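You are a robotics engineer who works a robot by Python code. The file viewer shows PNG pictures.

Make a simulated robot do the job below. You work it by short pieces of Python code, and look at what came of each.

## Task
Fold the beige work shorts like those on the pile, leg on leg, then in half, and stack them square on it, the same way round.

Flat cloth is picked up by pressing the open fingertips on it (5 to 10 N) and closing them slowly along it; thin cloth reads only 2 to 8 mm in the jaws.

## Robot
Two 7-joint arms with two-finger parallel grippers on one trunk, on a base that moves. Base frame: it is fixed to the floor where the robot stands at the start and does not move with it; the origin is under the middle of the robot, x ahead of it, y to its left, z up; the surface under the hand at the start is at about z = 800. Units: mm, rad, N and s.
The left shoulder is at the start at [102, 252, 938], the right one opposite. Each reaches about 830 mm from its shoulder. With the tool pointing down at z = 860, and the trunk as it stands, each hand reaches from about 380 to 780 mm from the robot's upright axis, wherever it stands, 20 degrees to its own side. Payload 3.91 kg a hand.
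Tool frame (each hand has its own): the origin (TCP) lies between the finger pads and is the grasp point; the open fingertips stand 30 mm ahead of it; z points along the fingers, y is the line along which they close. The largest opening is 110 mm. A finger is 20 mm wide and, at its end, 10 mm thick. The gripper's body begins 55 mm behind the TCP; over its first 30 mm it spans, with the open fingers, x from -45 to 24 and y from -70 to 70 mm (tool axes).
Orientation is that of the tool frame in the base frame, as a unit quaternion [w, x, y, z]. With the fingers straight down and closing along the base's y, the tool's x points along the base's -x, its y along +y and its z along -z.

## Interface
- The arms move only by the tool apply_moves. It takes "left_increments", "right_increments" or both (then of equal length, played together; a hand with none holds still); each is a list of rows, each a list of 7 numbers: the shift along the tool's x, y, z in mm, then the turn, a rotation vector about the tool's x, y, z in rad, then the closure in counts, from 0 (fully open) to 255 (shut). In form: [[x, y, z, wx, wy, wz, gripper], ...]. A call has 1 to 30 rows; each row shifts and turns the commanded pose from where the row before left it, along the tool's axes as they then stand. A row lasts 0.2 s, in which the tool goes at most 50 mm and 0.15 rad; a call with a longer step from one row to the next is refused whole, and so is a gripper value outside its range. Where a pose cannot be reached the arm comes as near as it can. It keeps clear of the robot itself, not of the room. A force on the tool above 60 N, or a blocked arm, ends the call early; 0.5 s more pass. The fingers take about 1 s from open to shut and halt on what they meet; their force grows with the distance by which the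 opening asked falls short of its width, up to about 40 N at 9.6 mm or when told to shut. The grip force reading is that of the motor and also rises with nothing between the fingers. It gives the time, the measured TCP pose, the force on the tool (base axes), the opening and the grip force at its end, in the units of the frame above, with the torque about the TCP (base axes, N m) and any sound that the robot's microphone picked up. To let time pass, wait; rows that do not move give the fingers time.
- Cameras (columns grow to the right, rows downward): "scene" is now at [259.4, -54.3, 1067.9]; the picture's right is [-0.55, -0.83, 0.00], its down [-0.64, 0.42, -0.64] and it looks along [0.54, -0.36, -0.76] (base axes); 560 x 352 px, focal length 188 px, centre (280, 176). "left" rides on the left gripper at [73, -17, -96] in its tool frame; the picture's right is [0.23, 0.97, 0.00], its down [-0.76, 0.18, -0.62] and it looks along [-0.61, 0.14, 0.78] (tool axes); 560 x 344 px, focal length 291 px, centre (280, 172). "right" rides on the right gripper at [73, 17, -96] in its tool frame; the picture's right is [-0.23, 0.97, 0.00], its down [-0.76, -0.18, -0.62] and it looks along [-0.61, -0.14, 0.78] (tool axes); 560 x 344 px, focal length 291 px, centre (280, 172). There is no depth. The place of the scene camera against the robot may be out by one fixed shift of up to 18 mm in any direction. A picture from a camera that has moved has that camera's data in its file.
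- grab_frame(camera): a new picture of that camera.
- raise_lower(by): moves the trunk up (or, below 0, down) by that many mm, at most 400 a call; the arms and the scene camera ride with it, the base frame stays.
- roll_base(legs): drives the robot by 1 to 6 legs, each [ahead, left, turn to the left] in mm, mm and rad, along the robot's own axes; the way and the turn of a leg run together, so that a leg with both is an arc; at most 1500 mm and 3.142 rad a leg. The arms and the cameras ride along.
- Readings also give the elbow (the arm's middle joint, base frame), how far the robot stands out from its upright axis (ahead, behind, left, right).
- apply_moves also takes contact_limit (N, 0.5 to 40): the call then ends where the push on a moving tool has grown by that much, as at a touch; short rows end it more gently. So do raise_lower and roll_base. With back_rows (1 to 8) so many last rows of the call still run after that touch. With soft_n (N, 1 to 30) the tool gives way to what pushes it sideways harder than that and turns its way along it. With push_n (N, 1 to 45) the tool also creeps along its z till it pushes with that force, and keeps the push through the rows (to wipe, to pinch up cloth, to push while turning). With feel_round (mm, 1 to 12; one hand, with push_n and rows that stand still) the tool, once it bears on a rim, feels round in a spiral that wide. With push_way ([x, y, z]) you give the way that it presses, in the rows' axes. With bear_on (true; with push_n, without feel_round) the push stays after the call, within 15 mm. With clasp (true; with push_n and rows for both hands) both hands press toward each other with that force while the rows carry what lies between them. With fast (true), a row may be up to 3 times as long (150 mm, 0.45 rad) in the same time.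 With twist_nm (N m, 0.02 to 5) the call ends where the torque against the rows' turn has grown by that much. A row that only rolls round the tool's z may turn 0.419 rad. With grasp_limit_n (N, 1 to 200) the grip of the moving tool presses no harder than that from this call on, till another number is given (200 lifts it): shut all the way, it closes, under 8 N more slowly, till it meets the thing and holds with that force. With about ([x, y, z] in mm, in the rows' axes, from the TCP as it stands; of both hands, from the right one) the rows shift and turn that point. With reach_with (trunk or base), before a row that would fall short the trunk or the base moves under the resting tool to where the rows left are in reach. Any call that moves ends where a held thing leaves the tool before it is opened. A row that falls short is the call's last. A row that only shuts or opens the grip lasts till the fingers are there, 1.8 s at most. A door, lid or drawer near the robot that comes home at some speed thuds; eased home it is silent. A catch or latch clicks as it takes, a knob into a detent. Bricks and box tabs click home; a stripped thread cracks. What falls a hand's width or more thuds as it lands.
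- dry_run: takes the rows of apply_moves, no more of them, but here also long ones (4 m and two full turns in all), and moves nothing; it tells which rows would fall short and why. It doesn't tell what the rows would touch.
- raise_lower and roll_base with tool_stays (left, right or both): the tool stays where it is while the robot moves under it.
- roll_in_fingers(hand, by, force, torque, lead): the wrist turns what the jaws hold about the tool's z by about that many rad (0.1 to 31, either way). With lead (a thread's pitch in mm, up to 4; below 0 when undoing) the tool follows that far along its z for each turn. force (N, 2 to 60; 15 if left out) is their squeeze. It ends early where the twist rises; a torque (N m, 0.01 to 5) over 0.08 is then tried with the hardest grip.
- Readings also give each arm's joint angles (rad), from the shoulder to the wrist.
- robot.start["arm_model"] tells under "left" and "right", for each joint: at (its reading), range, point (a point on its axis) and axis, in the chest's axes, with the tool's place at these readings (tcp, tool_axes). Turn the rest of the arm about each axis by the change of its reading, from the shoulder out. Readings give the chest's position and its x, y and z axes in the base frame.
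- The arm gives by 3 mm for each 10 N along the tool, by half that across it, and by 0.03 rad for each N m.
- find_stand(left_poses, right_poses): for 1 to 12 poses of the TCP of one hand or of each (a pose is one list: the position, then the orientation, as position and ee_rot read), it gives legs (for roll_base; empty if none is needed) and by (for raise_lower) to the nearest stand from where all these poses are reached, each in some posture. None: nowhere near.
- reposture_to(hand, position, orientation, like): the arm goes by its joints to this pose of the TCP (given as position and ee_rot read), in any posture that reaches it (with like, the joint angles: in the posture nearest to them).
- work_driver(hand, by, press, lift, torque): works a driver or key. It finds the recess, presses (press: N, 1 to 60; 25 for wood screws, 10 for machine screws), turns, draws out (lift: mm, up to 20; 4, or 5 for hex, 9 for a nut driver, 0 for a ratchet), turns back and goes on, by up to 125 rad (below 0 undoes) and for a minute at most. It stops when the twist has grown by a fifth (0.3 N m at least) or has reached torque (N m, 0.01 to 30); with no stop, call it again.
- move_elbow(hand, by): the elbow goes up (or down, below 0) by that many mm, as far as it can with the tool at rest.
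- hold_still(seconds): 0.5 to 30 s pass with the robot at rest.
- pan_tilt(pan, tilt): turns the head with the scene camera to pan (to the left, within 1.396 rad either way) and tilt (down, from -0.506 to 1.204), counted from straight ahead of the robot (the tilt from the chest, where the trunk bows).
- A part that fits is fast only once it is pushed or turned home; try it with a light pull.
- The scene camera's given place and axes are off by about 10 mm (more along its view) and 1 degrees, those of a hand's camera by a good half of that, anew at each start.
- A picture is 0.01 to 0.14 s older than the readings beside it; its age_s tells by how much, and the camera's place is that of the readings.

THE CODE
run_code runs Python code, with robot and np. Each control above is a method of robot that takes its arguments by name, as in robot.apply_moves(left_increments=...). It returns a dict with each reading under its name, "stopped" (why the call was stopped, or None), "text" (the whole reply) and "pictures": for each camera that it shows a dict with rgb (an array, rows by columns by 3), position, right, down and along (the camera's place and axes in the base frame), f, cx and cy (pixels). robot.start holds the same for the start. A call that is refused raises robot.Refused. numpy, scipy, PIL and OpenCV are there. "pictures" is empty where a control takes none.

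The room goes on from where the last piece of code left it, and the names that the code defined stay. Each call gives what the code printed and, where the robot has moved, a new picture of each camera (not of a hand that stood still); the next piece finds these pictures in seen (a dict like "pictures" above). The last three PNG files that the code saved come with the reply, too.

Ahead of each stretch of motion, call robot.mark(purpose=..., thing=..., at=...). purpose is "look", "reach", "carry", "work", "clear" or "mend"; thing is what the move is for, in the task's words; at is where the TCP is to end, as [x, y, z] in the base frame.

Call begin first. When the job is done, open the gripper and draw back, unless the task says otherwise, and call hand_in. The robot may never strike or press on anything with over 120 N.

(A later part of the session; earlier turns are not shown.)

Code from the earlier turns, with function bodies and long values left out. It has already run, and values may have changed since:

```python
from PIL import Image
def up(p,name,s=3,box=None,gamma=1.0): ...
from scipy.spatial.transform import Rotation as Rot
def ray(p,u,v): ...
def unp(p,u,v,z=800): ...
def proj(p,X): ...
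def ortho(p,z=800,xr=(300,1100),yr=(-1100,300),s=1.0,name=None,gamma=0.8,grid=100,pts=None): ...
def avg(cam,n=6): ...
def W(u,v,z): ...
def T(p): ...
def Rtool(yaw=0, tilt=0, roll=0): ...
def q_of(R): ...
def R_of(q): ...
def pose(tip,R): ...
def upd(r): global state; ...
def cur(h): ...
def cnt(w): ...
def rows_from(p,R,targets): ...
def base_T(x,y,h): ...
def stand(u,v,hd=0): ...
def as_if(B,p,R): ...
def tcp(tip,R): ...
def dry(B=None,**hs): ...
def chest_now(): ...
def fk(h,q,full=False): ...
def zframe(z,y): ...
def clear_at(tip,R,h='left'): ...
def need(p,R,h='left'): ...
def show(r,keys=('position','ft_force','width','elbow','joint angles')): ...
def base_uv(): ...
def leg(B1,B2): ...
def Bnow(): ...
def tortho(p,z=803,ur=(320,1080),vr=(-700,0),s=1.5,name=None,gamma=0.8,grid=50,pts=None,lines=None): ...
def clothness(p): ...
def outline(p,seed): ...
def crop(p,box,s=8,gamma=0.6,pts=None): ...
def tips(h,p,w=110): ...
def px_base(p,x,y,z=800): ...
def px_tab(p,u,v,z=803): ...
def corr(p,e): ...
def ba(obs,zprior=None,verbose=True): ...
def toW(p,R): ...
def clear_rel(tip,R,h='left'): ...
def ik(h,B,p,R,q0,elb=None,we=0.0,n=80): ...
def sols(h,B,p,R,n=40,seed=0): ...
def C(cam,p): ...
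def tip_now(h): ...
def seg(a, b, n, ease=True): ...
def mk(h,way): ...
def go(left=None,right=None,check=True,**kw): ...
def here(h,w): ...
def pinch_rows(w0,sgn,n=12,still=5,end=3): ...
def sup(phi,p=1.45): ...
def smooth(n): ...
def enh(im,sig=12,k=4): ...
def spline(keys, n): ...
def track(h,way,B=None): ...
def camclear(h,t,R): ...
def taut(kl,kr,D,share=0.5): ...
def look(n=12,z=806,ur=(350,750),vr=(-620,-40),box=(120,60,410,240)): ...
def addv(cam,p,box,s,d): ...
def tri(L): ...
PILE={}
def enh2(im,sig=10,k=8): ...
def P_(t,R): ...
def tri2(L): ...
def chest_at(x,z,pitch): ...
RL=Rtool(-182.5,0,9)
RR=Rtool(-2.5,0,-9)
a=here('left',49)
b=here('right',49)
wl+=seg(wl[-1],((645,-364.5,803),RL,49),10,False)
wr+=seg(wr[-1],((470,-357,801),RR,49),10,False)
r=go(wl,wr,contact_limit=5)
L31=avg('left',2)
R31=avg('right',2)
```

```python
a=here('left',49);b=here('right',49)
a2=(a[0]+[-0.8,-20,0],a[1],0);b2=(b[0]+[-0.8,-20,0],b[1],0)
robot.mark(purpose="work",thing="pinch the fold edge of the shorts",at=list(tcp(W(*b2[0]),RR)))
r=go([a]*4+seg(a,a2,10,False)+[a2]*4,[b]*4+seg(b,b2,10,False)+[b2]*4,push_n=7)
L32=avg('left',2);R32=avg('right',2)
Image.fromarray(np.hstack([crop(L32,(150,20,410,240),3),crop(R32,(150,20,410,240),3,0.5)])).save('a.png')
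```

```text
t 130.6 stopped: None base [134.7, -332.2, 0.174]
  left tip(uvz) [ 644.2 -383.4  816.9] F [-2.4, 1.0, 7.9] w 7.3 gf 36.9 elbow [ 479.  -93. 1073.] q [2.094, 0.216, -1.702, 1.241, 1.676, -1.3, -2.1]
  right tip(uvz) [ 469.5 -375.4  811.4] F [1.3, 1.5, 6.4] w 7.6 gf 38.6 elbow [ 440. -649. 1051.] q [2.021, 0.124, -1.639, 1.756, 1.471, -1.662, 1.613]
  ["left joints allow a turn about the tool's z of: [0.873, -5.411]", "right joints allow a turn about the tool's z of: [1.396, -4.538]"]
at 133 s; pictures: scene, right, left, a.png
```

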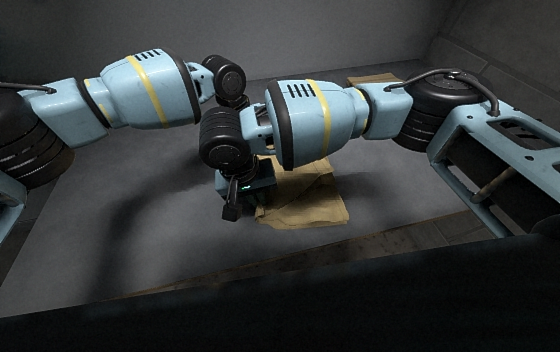

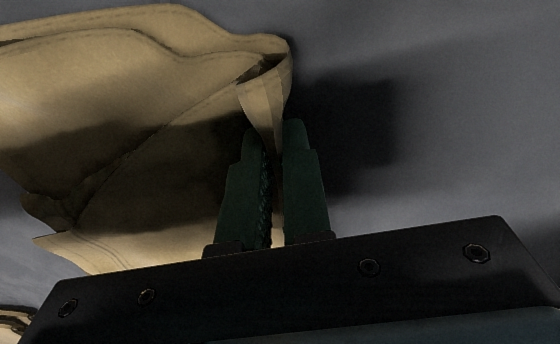

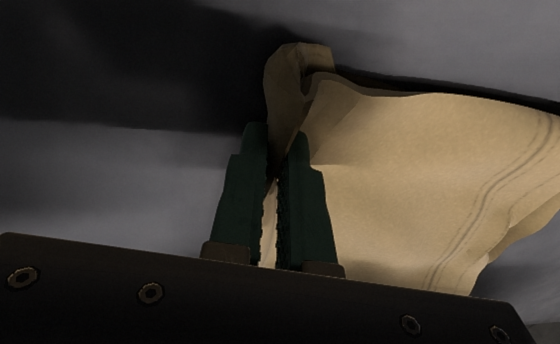

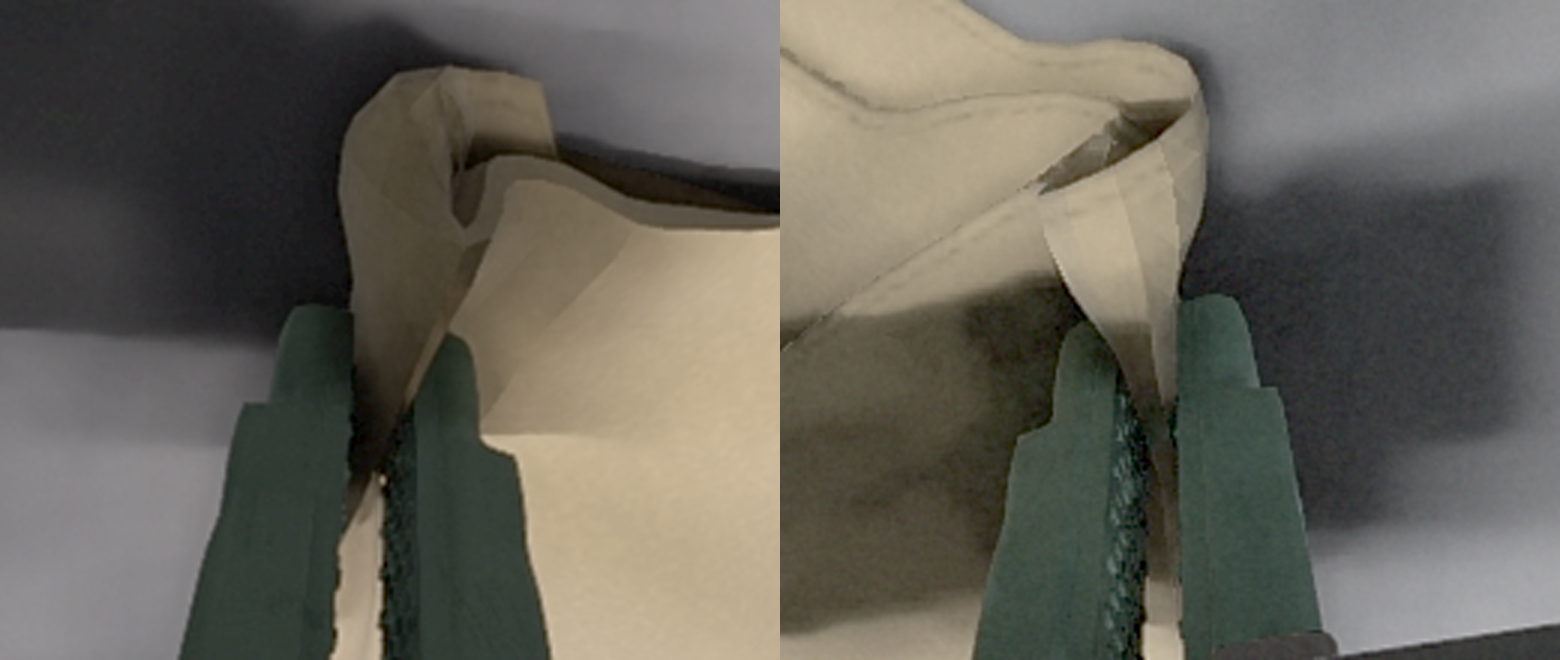

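```python
a=here('left',0);b=here('right',0)
a2=((643.5,-405,905),a[1],0);b2=((469,-397,905),b[1],0)
robot.mark(purpose="carry",thing="folded beige work shorts",at=list(tcp(W(*b2[0]),RR)))
r=go(seg(a,a2,6),seg(b,b2,6))
if r:
    L33=avg('left',2);R33=avg('right',2)
    Image.fromarray(np.hstack([crop(L33,(150,0,550,260),2),crop(R33,(10,0,410,260),2,0.5)])).save('a.png')
    S33=avg('scene',4);up(S33,'b.png',7,box=(200,120,400,250),gamma=0.6)
```

```text
t 135.7 stopped: None base [134.7, -332.2, 0.174]
  left tip(uvz) [ 643.5 -405.1  901.9] F [-0.7, -0.5, -0.4] w 7.0 gf 35.8 elbow [ 478. -111. 1116.] q [2.218, 0.161, -1.63, 1.194, 1.758, -1.433, -2.087]
  right tip(uvz) [ 469.3 -397.9  901.6] F [0.9, -0.2, -0.9] w 7.6 gf 38.0 elbow [ 437. -671. 1115.] q [2.21, 0.19, -1.562, 1.819, 1.677, -1.728, 1.606]
  ["left joints allow a turn about the tool's z of: [0.873, -5.236]", "right joints allow a turn about the tool's z of: [1.396, -4.538]"]
at 140 s; pictures: scene, right, left, a.png, b.png
```

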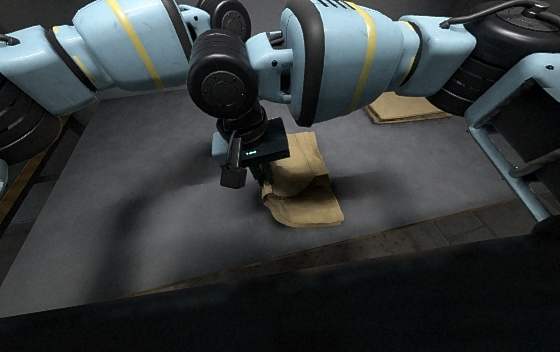

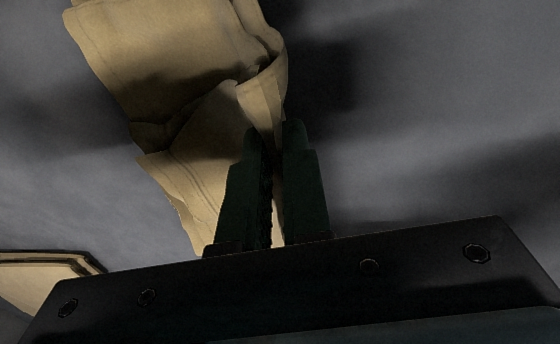

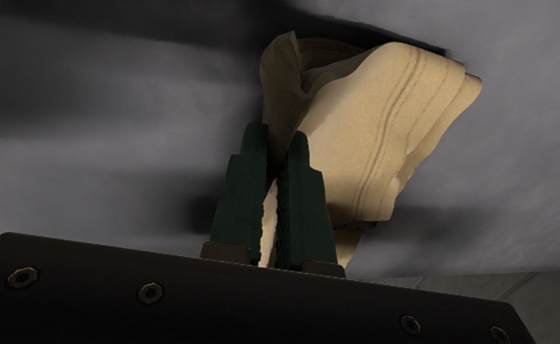

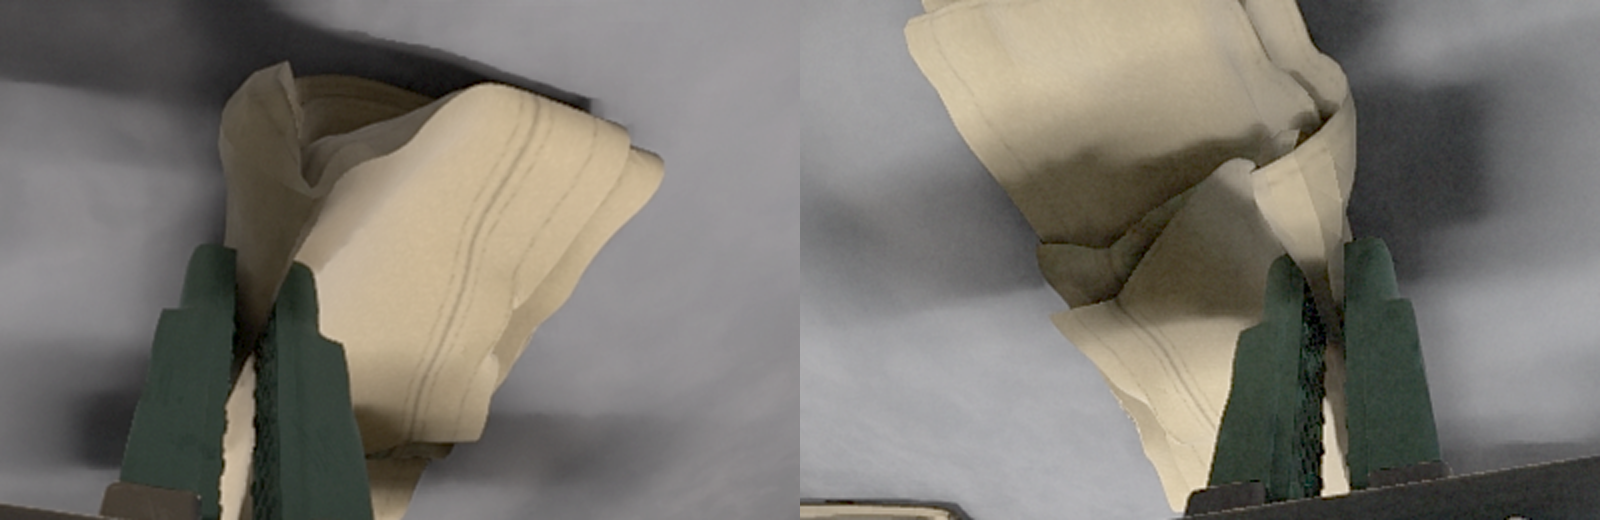

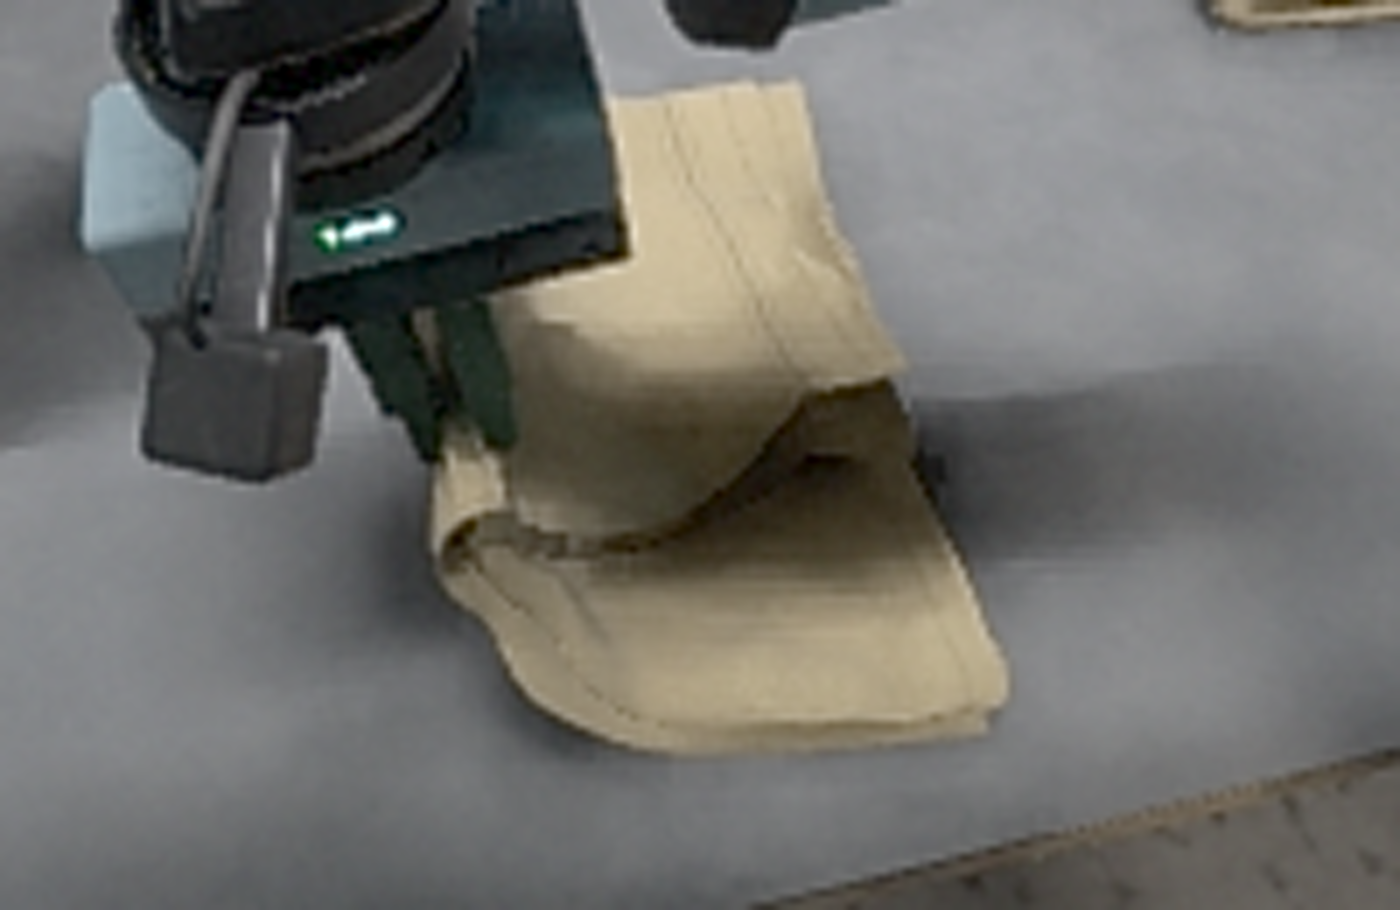

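```python
robot.mark(purpose="carry",thing="folded beige work shorts",at=list(cur('right')[0]+[0,0,155]))
r=upd(robot.raise_lower(by=155));show(r);print(r['chest position'],r['chest axes'],r['stands out'],r['trunk travel left (down, up)'])
CH=np.linalg.inv(Bnow())@chest_now();print(CH)
```

```text
t 143.5 stopped: None base [134.7, -332.2, 0.174]
  left tip(uvz) [ 644.8 -404.7 1052.9] F [-1.8, -0.2, -1.5] w 7.0 gf 35.7 elbow [ 412. -176. 1218.] q [1.616, -0.059, -1.086, 0.738, 1.222, -1.682, -2.379]
  right tip(uvz) [ 470.6 -397.7 1053.8] F [0.1, 0.1, -1.2] w 7.6 gf 38.0 elbow [ 380. -654. 1215.] q [1.634, 0.15, -1.361, 1.606, 1.438, -1.916, 1.4]
[135.0, -333.6, 1252.1] [[0.9688, 0.1691, -0.1813], [-0.172, 0.9851, -0.0001], [0.1786, 0.0312, 0.9834]] [690.0, 280.0, 310.0, 340.0] [-502.0, 13.0]
[[   0.983    0.001    0.181    0.053]
 [  -0.001    1.      -0.      -1.431]
 [  -0.181   -0.       0.983 1252.1  ]
 [   0.       0.       0.       1.   ]]
at 144 s; pictures: scene, right, left
```

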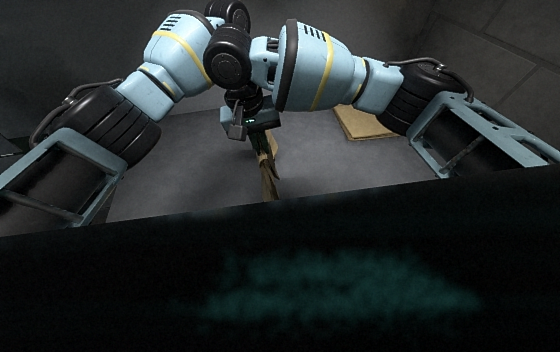

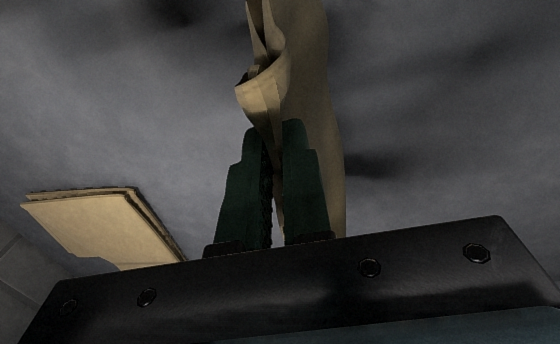

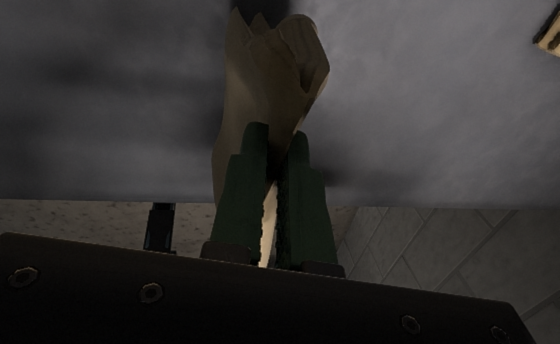

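```python
Bn=Bnow()
Lc=C('left',seen['left']);print([T(unp(Lc,162,228,z)).round() for z in (0,100,200,300)])
def clear_rel2(tip,R):
    p0,Rw_=toW(np.array(tip)+[150,0,0],R);p1,_=toW(tip,R)
    d=robot.dry_run(right_increments=rows_from(*cur('right'),[(tcp(p0,Rw_),Rw_,255),(tcp(p1,Rw_),Rw_,255)]))['text']
    return ('every row' in d) or ('another posture' in d), d
for z in (950,850,800,750,680,600):
  for y in (0,-120):
    R=zframe([-0.6,0.6,-0.6 if z>700 else -1.5],[0,0,1]);out=None
    for x in range(260,-20,-10):
        ok,d=clear_rel2([x,y,z],R)
        if ok: out=x
        elif out is not None: break
    print(z,y,out,d[29:100])
```

```text
[array([-698., -117.,    0.]), array([-577., -139.,  100.]), array([-456., -161.,  200.]), array([-335., -183.,  300.])]
950 0 80 row 2 (row 2: the arm would meet the robot's body; short by 7.0 mm and 
950 -120 80 row 2 (row 2: joint 4 at its end (1 is at the shoulder); short by 11.0 
850 0 60 row 2 (row 2: the arm would meet the robot's body; short by 8.0 mm and 
850 -120 50 row 2 (row 2: the arm would meet the robot's body; short by 12.0 mm and
800 0 50 row 2 (row 2: the arm would meet the robot's body; short by 9.0 mm and 
800 -120 30 row 2 (row 2: the arm would meet the robot's body; short by 6.0 mm and 
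750 0 0 row 2 (row 2: the arm would meet the robot's body; short by 8.0 mm and 
750 -120 10 row 2 (row 2: the arm would meet the robot's body; short by 11.0 mm and
680 0 20 row 2 (row 2: the arm would meet the robot's body; short by 11.0 mm and
680 -120 40 row 2 (row 2: the arm would meet the robot's body; short by 6.0 mm and 
600 0 50 row 2 (row 2: the arm would meet the robot's body; short by 4.0 mm and 
600 -120 60 row 2 (row 2: the arm would meet the robot's body; short by 8.0 mm and
at 146 s; pictures: scene
```

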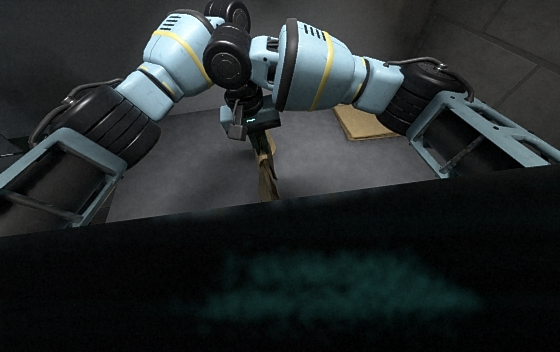

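```python
tl,_=tip_now('left');tr,_=tip_now('right');HS=np.linalg.norm((tl-tr)[:2])/2;print(HS)
def pair(u,v,z,psi,tau,w=0,dz=0):
    d=np.array([np.cos(np.radians(psi)),np.sin(np.radians(psi)),0])*HS;M=np.array([u,v,z])
    return (M+d+[0,0,dz],Rtool(psi-180,0,tau),w),(M-d-[0,0,dz],Rtool(psi,0,-tau),w)
def rel(st,k):
    # the pair pose k (meant for stand st) as it is for the present stand
    M=Bnow()@np.linalg.inv(stand(*st));p=T(M[:3,:3]@W(*k[:3])+M[:3,3]);return (*p,k[3]+np.degrees(np.arctan2(M[1,0],M[0,0])),k[4])
k0=(*((tl+tr)/2),-2.4,9)
lay=[(858,-933,1062,88,60),(835,-933,1000,88,58),(775,-932,915,88,48),(711,-931,840,88,30)]
for st in [(130,-720,-10),(160,-720,-10),(160,-760,-6),(140,-770,-8),(150,-800,0),(130,-760,-12),(170,-700,-14)]:
    kh=rel(st,lay[0]);ks=[tuple(np.array(k0)*(1-s)+np.array(kh)*s) for s in np.linspace(0,1,7)[1:]]+[rel(st,k) for k in lay[1:]]
    pp=[pair(*k) for k in ks]
    d=robot.dry_run(left_increments=mk('left',[p[0] for p in pp]),right_increments=mk('right',[p[1] for p in pp]))['text']
    B=stand(*st);sh=T((B@CH)[:3,:3]@[20,-252,0]+(B@CH)[:3,3]);out=[]
    for k in (lay[0],lay[-1]):
        t,R,_=pair(*k)[1];wv=T(W(*t)-220*R[:,2]);D=np.linalg.norm(wv-sh);out.append((round(D),round((wv[1]+sh[1])/2-np.sqrt(max(0,321**2-D**2/4)))))
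    print(st,out,d[:200])
```

```text
87.18035701651777
(130, -720, -10) [(566, -1145), (541, -1167)] every row is in reach
(160, -720, -10) [(536, -1170), (513, -1186)] every row is in reach
(160, -760, -6) [(517, -1204), (496, -1218)] every row is in reach
(140, -770, -8) [(546, -1187), (522, -1206)] every row is in reach
(150, -800, 0) [(503, -1233), (482, -1246)] every row is in reach
(130, -760, -12) [(573, -1157), (547, -1181)] every row is in reach
(170, -700, -14) [(546, -1151), (522, -1169)] every row is in reach
at 146 s; pictures: scene
```

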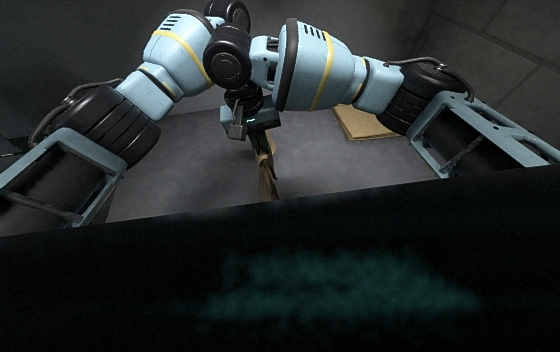

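```python
ST=(135,-712,-11)
kh=rel(ST,lay[0]);print(kh)
ks=[tuple(np.array(k0)*(1-s)+np.array(kh)*s) for s in smooth(20)]
pp=[pair(*k) for k in ks]
print(max(Rot.from_matrix(x[0][1].T@y[0][1]).magnitude() for x,y in zip(pp[:-1],pp[1:])))
robot.mark(purpose="carry",thing="folded beige work shorts",at=list(tcp(W(*pair(*lay[0])[1][0]),pair(*lay[0])[1][1])))
r=go([p[0] for p in pp],[p[1] for p in pp])
if r:
    print(r['stands out'])
    S34=avg('scene',4);up(S34,'a.png',3,gamma=0.6)
```

```text
(np.float64(794.806325691375), np.float64(-486.5570514370421), np.float64(1062.0000000000002), np.float64(94.96946563527632), 60)
0.12297407549200677
t 150.3 stopped: None base [134.7, -332.2, 0.174]
  left tip(uvz) [ 786.8 -400.  1066. ] F [0.3, 0.3, -1.0] w 7.0 gf 35.5 elbow [ 394. -183. 1145.] q [1.388, -0.084, -1.086, 0.922, 0.042, -1.183, -0.426]
  right tip(uvz) [ 801.4 -571.9 1065.8] F [-1.4, -1.6, -1.2] w 7.6 gf 38.0 elbow [ 357. -742. 1259.] q [1.822, 0.422, -1.953, 1.178, 0.71, -0.548, -0.286]
  ["left joints allow a turn about the tool's z of: [3.142, -2.443]", "right joints allow a turn about the tool's z of: [4.887, -3.316]"]
[770.0, 280.0, 310.0, 440.0]
at 152 s; pictures: scene, right, left, a.png
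```

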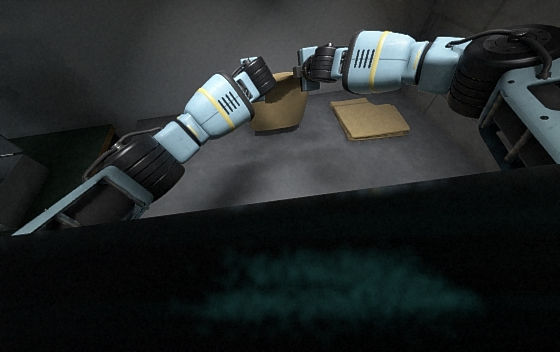

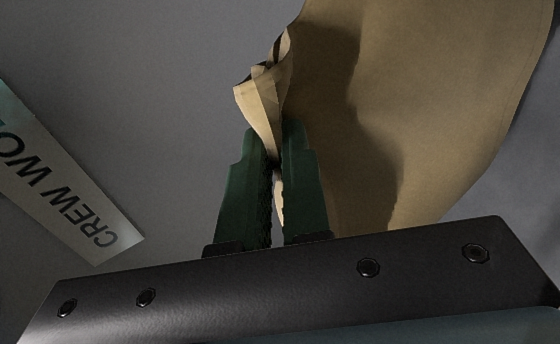

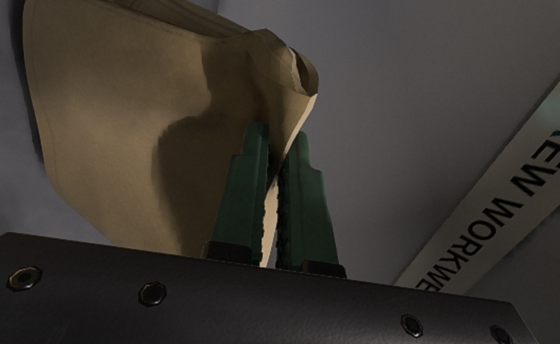

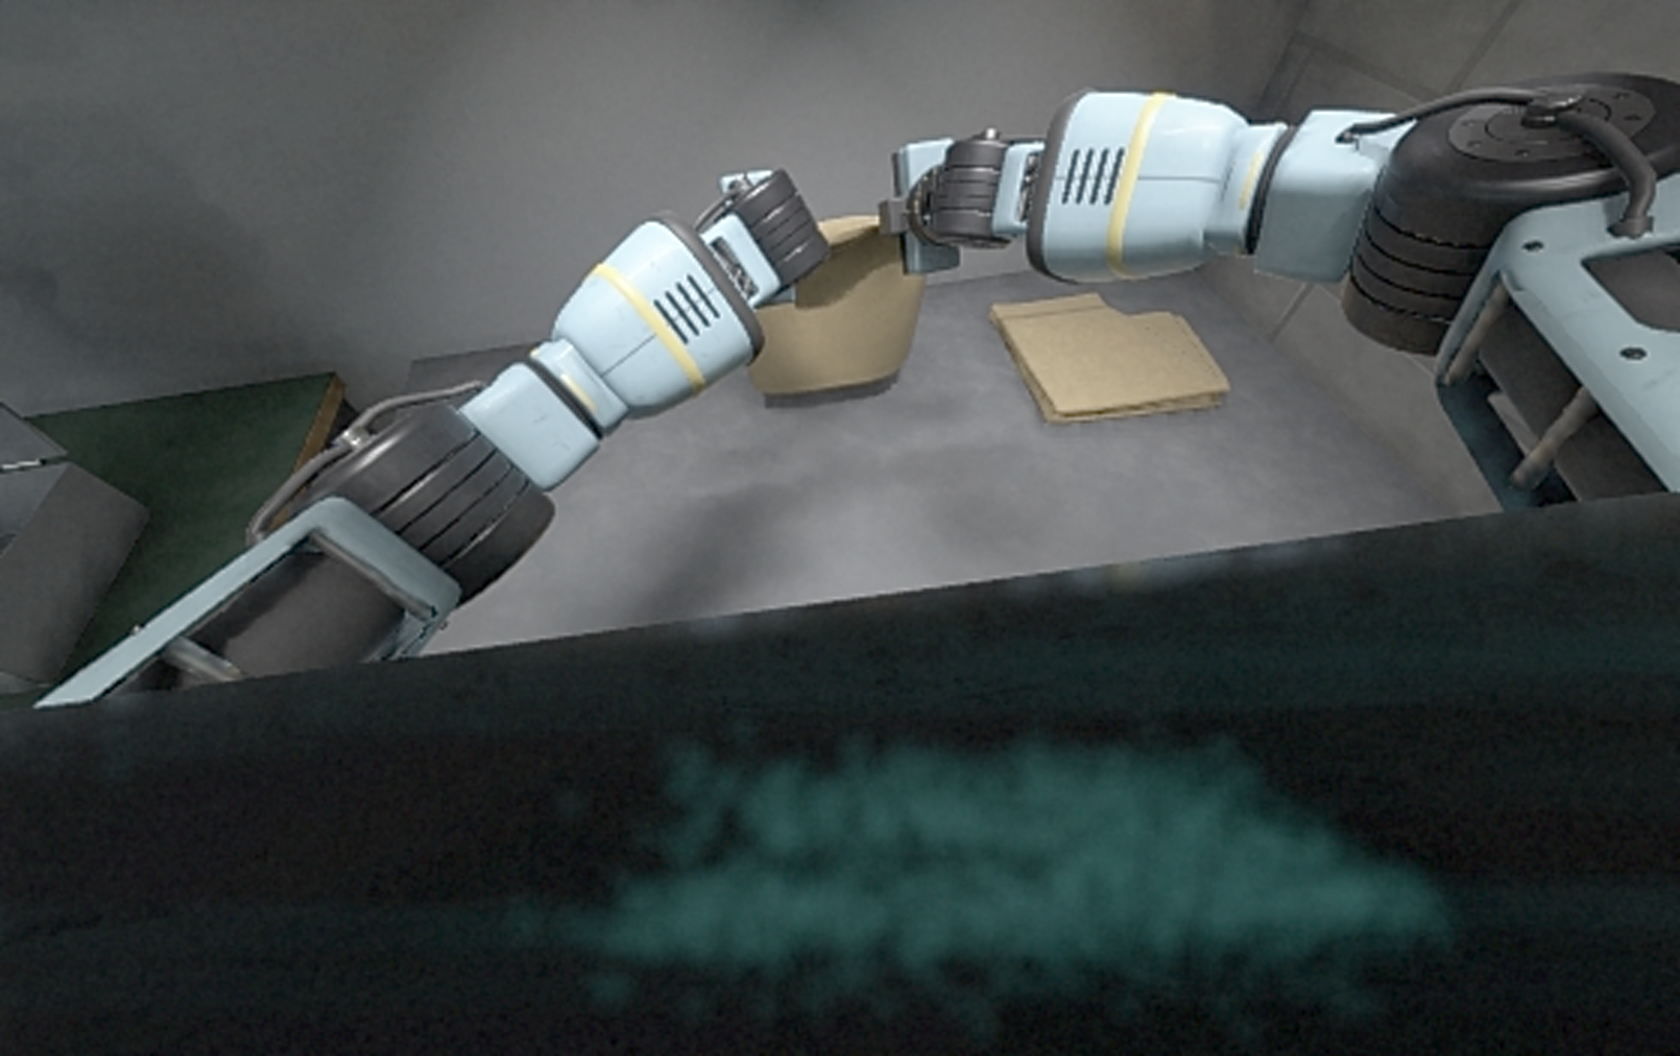

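```python
L34=avg('left',3);R34=avg('right',3)
Image.fromarray(np.vstack([crop(L34,(0,0,560,270),2.5,0.5),crop(R34,(0,0,560,270),2.5,0.5)])).save('a.png')
Image.fromarray(crop(S34,(230,50,330,150),9,0.6)).save('b.png')
Sc=C('scene',S34);Lc=C('left',L34);Rc=C('right',R34)
for px in [(251,130),(275,129.5),(299,124)]:
    print([T(unp(Sc,*px,z)).round() for z in (830,850,870,890)],[proj(Lc,unp(Sc,*px,z)).round() for z in (830,850,870,890)],[proj(Rc,unp(Sc,*px,z)).round() for z in (830,850,870,890)])
```

```text
[array([ 819., -379.,  830.]), array([ 796., -379.,  850.]), array([ 773., -379.,  870.]), array([ 749., -379.,  890.])] [array([ 43., -32.]), array([ 23., -30.]), array([ -2., -27.]), array([-36., -23.])] [array([462., 176.]), array([469., 195.]), array([477., 216.]), array([486., 240.])]
[array([ 798., -485.,  830.]), array([ 776., -481.,  850.]), array([ 753., -477.,  870.]), array([ 731., -474.,  890.])] [array([ 38., 103.]), array([ 21., 114.]), array([ -1., 128.]), array([-27., 145.])] [array([510., 107.]), array([521., 129.]), array([535., 155.]), array([550., 185.])]
[array([ 811., -600.,  830.]), array([ 788., -592.,  850.]), array([ 765., -584.,  870.]), array([ 742., -577.,  890.])] [array([ 68., 194.]), array([ 56., 207.]), array([ 42., 223.]), array([ 25., 243.])] [array([551., -43.]), array([568., -20.]), array([589.,   8.]), array([614.,  41.])]
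at 152 s; pictures: a.png, b.png
```

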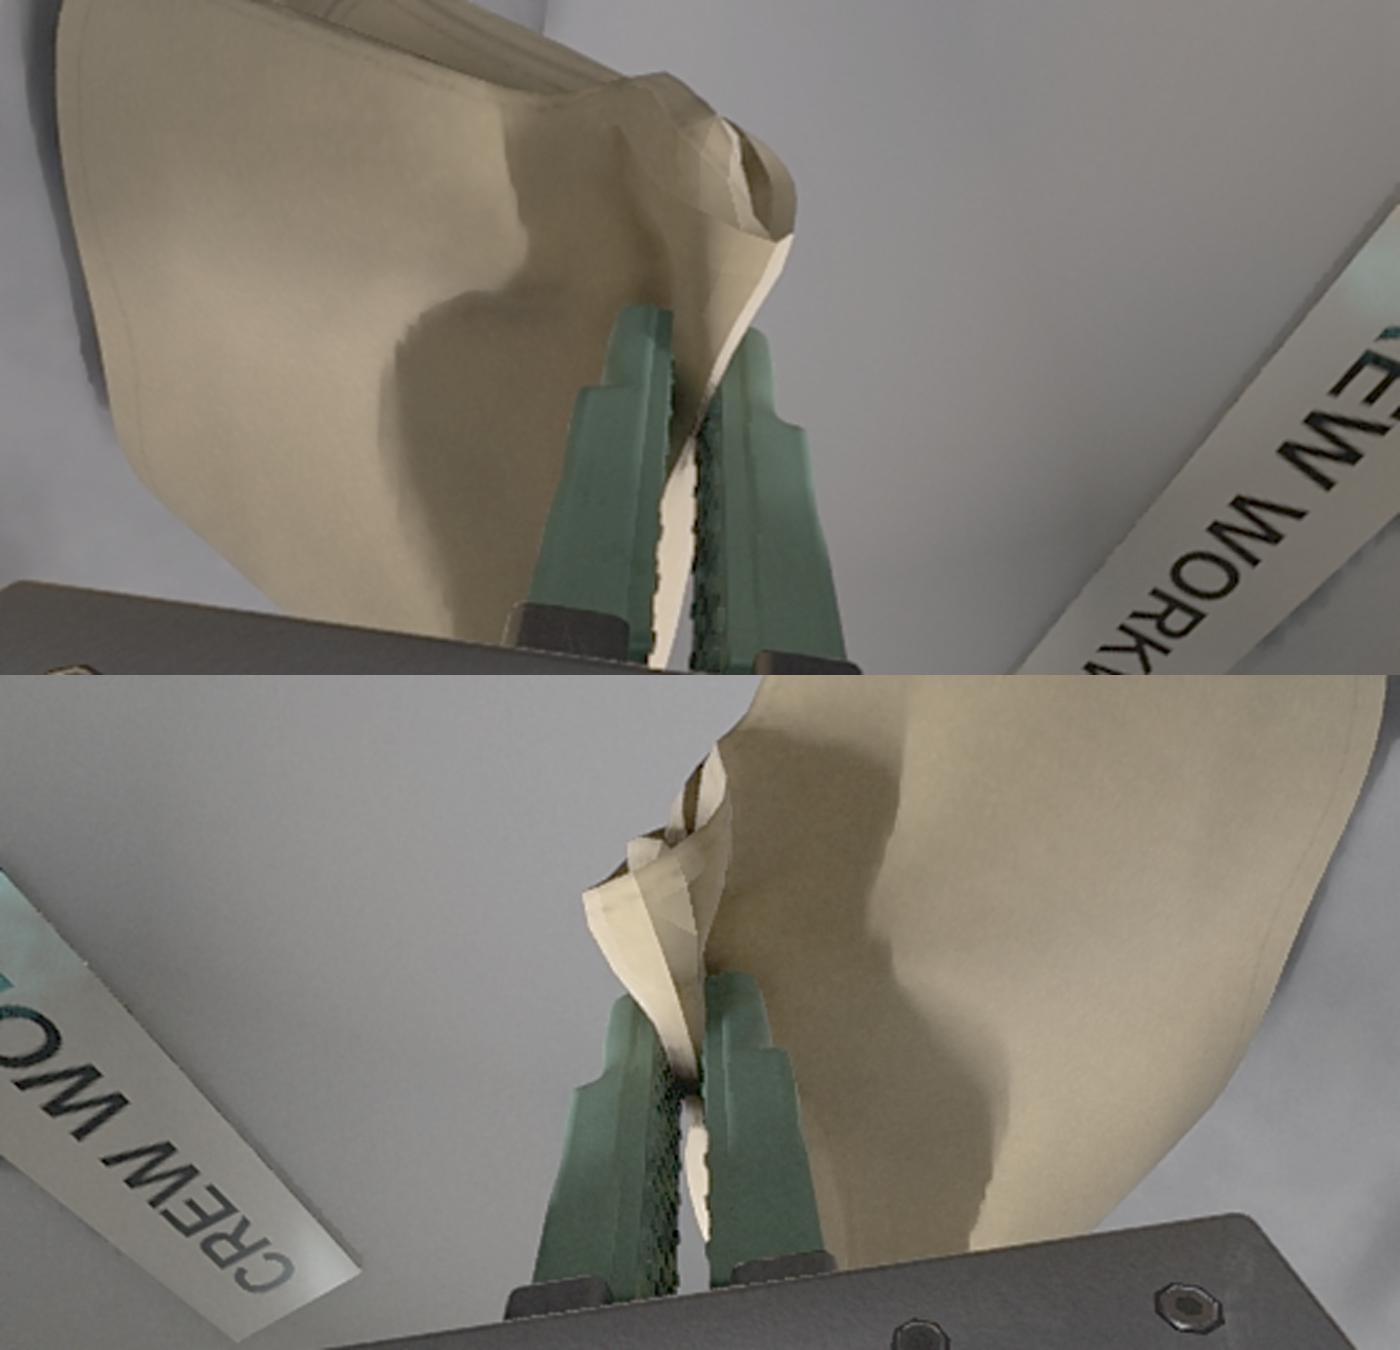

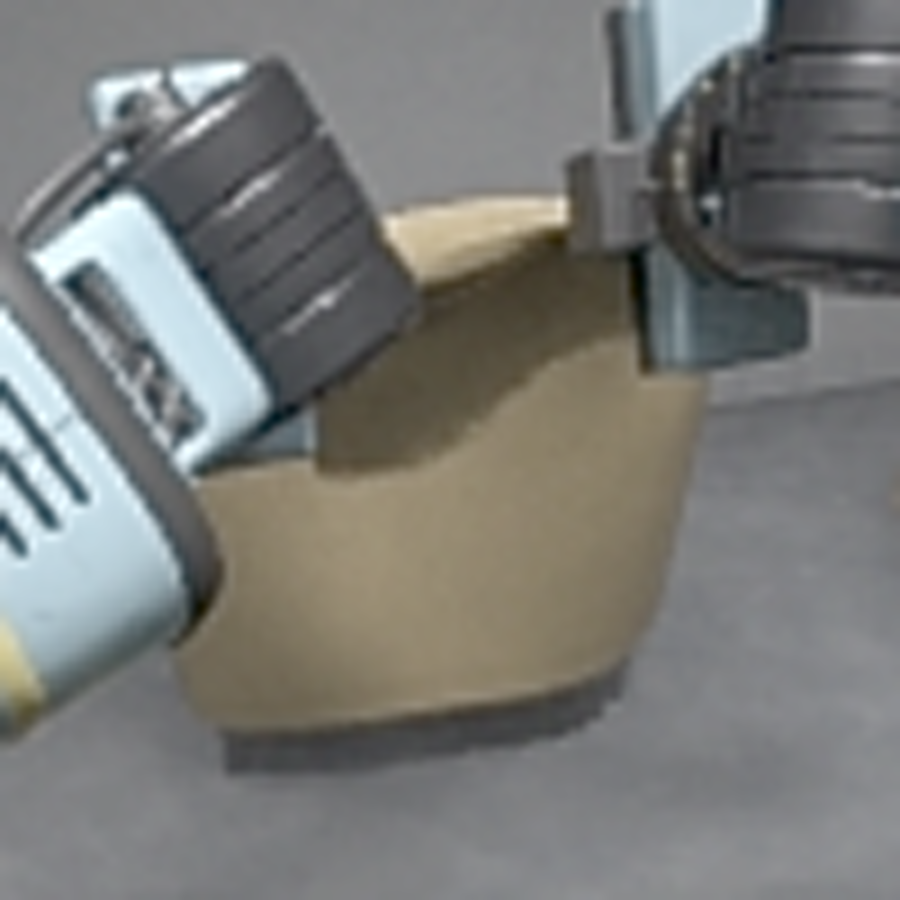

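```python
lay=[(915,-935,1082,88,70),(915,-935,1054,88,70),(889,-934,1040,88,66),(853,-933,1006,88,58),(807,-932,956,88,46),(762,-931,906,88,33),(727,-930,866,88,20),(710,-930,840,88,10)]
for st in [(165,-715,-11),(158,-708,-11),(158,-708,-10),(170,-705,-13),(175,-720,-11)]:
    pp=[pair(*rel(st,k)) for k in lay]
    d=robot.dry_run(left_increments=mk('left',[p[0] for p in pp]),right_increments=mk('right',[p[1] for p in pp]))['text']
    B=stand(*st);sh=T((B@CH)[:3,:3]@[20,-252,0]+(B@CH)[:3,3]);shl=T((B@CH)[:3,:3]@[20,252,0]+(B@CH)[:3,3]);out=[]
    for k in lay[1:]:
        t,R,_=pair(*k)[1];wv=T(W(*t)-220*R[:,2]);D=np.linalg.norm(wv-sh)
        t2,R2,_=pair(*k)[0];D2=np.linalg.norm(T(W(*t2)-220*R2[:,2])-shl)
        out.append((round(D2),round((wv[1]+sh[1])/2-np.sqrt(max(0,321**2-D**2/4)))))
    print(st,out,d[:160])
```

```text
(165, -715, -11) [(616, -1125), (599, -1144), (584, -1161), (574, -1171), (574, -1172), (587, -1161), (607, -1141)] every row is in reach
(158, -708, -11) [(625, -1113), (609, -1134), (594, -1151), (584, -1162), (584, -1163), (596, -1152), (616, -1130)] every row is in reach
(158, -708, -10) [(629, -1118), (613, -1138), (598, -1155), (588, -1166), (588, -1167), (600, -1155), (620, -1135)] every row is in reach
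(170, -705, -13) [(610, -1114), (594, -1134), (579, -1151), (569, -1162), (570, -1163), (582, -1152), (602, -1131)] every row is in reach
(175, -720, -11) [(605, -1138), (589, -1156), (574, -1171), (564, -1181), (564, -1182), (576, -1171), (597, -1152)] every row is in reach
at 152 s; pictures: scene
```

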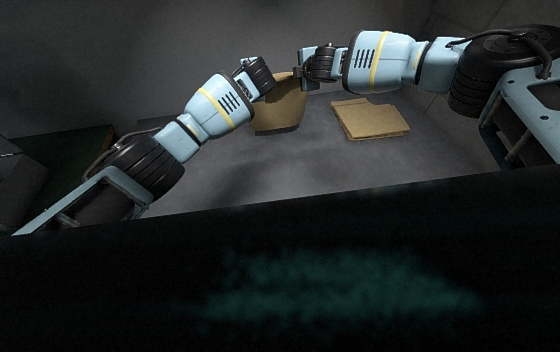

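```python
ST=(163,-706,-12)
def pair_now(tau):
    tl,_=tip_now('left');tr,_=tip_now('right');d=tl-tr
    return (*((tl+tr)/2),np.degrees(np.arctan2(d[1],d[0])),tau)
ka=pair_now(60);kb=rel(ST,(908,-935,1084,88,70));print(ka,kb)
pp=[pair(*(np.array(ka)*(1-s)+np.array(kb)*s)) for s in smooth(4)]
robot.mark(purpose="carry",thing="folded beige work shorts",at=list(tcp(W(*pair(*lay[0])[1][0]),pair(*lay[0])[1][1])))
r=go([p[0] for p in pp],[p[1] for p in pp])
if r:
    r=upd(robot.roll_base(legs=[leg(Bnow(),stand(*ST))]));show(r);print(base_uv(),r['stands out'],pair_now(70))
    S35=avg('scene',6);L35=avg('left',3);R35=avg('right',3)
    up(S35,'a.png',6,box=(200,40,420,190),gamma=0.6)
```

```text
(np.float64(794.1146409254056), np.float64(-485.9417718038501), np.float64(1065.92097913479), np.float64(94.84274837336643), 60) (np.float64(819.8870262650806), np.float64(-478.4166797135543), np.float64(1084.0), np.float64(95.96946563527632), 70)
t 152.9 stopped: None base [134.7, -332.2, 0.174]
  left tip(uvz) [ 809.8 -392.6 1083.5] F [0.8, -1.1, -1.5] w 6.9 gf 35.5 elbow [ 395. -187. 1147.] q [1.4, -0.094, -1.138, 0.845, -0.119, -1.084, -0.307]
  right tip(uvz) [ 828.9 -566.  1084.1] F [-1.7, -1.4, -1.6] w 7.6 gf 38.2 elbow [ 361. -732. 1233.] q [1.728, 0.393, -1.834, 1.079, 0.394, -0.483, -0.133]
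  ["left joints allow a turn about the tool's z of: [3.316, -2.793]", "right joints allow a turn about the tool's z of: [4.887, -3.665]"]
t 156.8 stopped: None base [333.2, -643.3, 0.032]
  left tip(uvz) [ 911.2 -845.6 1083.7] F [0.2, -0.5, -1.3] w 6.9 gf 35.0 elbow [ 528. -587. 1148.] q [1.401, -0.096, -1.136, 0.841, -0.119, -1.084, -0.309]
  right tip(uvz) [  906.1 -1020.2  1084.4] F [-1.9, -1.0, -1.2] w 7.6 gf 37.4 elbow [  420. -1122.  1233.] q [1.728, 0.393, -1.836, 1.079, 0.396, -0.485, -0.133]
(np.float64(167.6741805558958), np.float64(-704.7996163271578), np.float64(-12.166535055581367)) [790.0, 280.0, 310.0, 430.0] (np.float64(908.6334829938091), np.float64(-932.9079031587529), np.float64(1084.0654486534117), np.float64(88.33678700745827), 70)
at 159 s; pictures: scene, right, left, a.png
```

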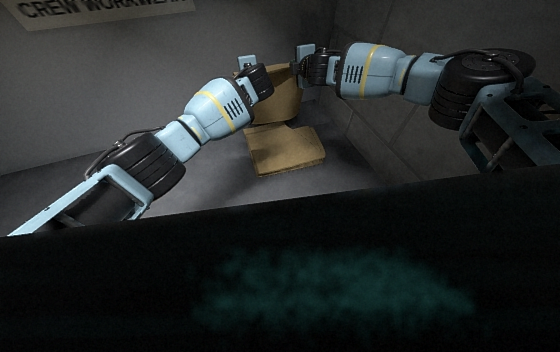

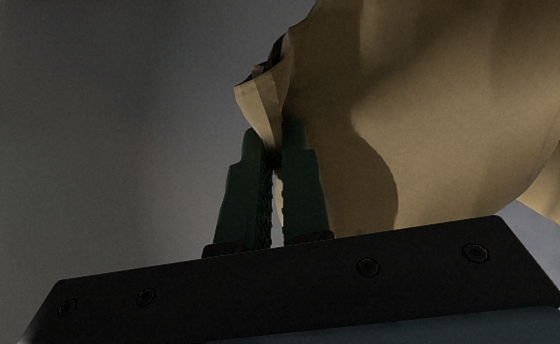

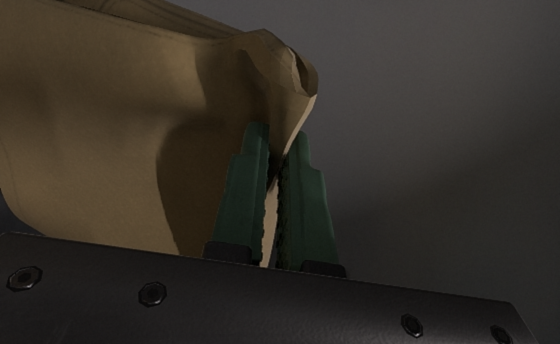

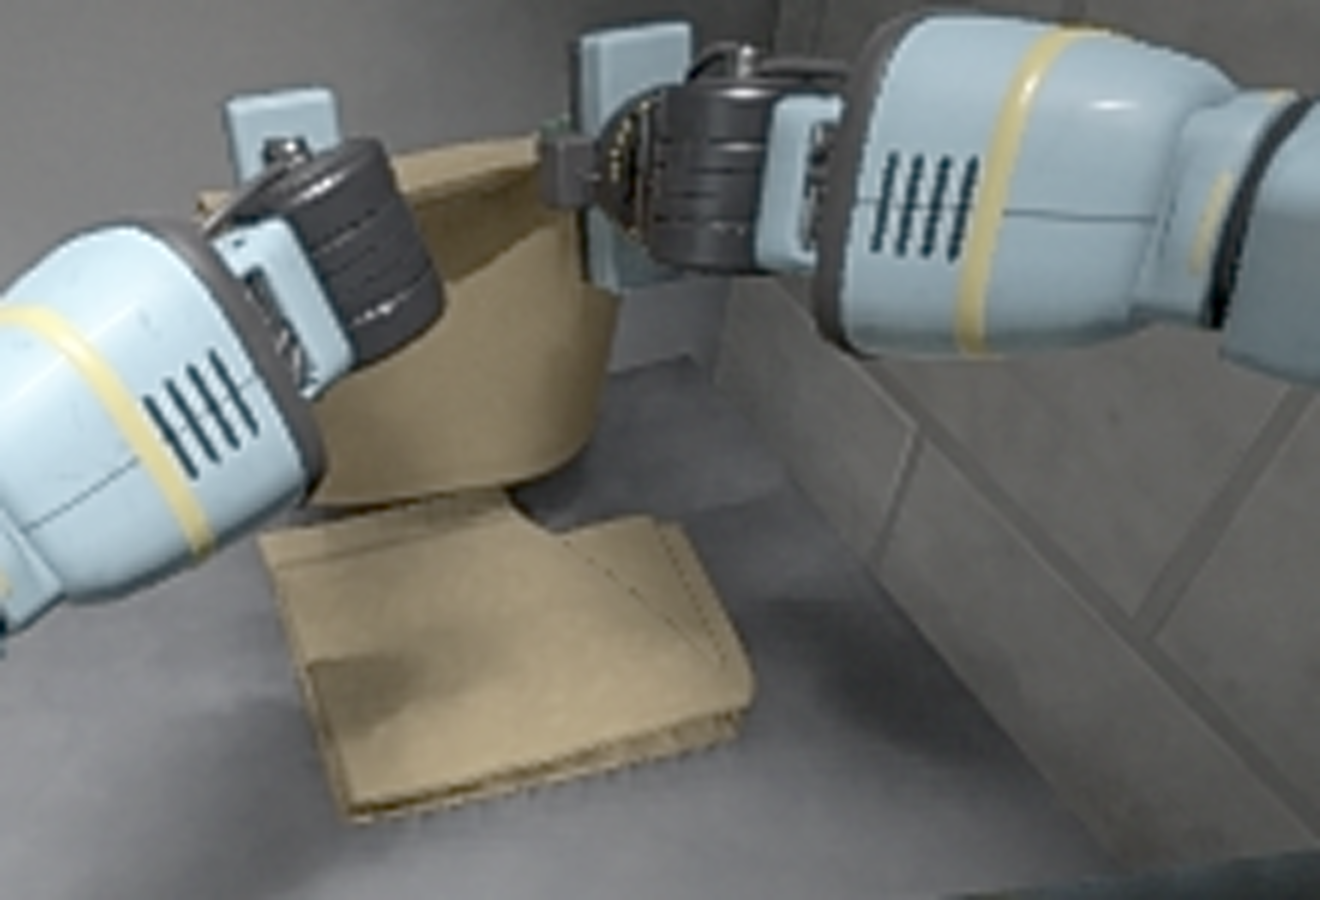

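```python
Sc=C('scene',S35)
im=crop(S35,(220,90,350,190),10,0.6,pts=[proj(Sc,W(*p)) for p in PILE.values()]);Image.fromarray(im).save('a.png')
for px in [(255,124),(270,123),(285,120.5),(294,118),(299,112)]:
    print(px,[T(unp(Sc,*px,z)).round() for z in (845,858,870)])
tortho(Sc,z=827,ur=(620,1000),vr=(-1160,-760),s=2.5,name='b.png',pts=list(PILE.values()),gamma=0.6);
```

```text
(255, 124) [array([ 937., -860.,  845.]), array([ 921., -858.,  858.]), array([ 906., -855.,  870.])]
(270, 123) [array([ 919., -926.,  845.]), array([ 904., -922.,  858.]), array([ 890., -918.,  870.])]
(285, 120.5) [array([ 911., -995.,  845.]), array([ 896., -989.,  858.]), array([ 882., -984.,  870.])]
(294, 118) [array([  913., -1040.,   845.]), array([  898., -1033.,   858.]), array([  884., -1027.,   870.])]
(299, 112) [array([  946., -1079.,   845.]), array([  930., -1071.,   858.]), array([  915., -1064.,   870.])]
at 159 s; pictures: a.png, b.png
```

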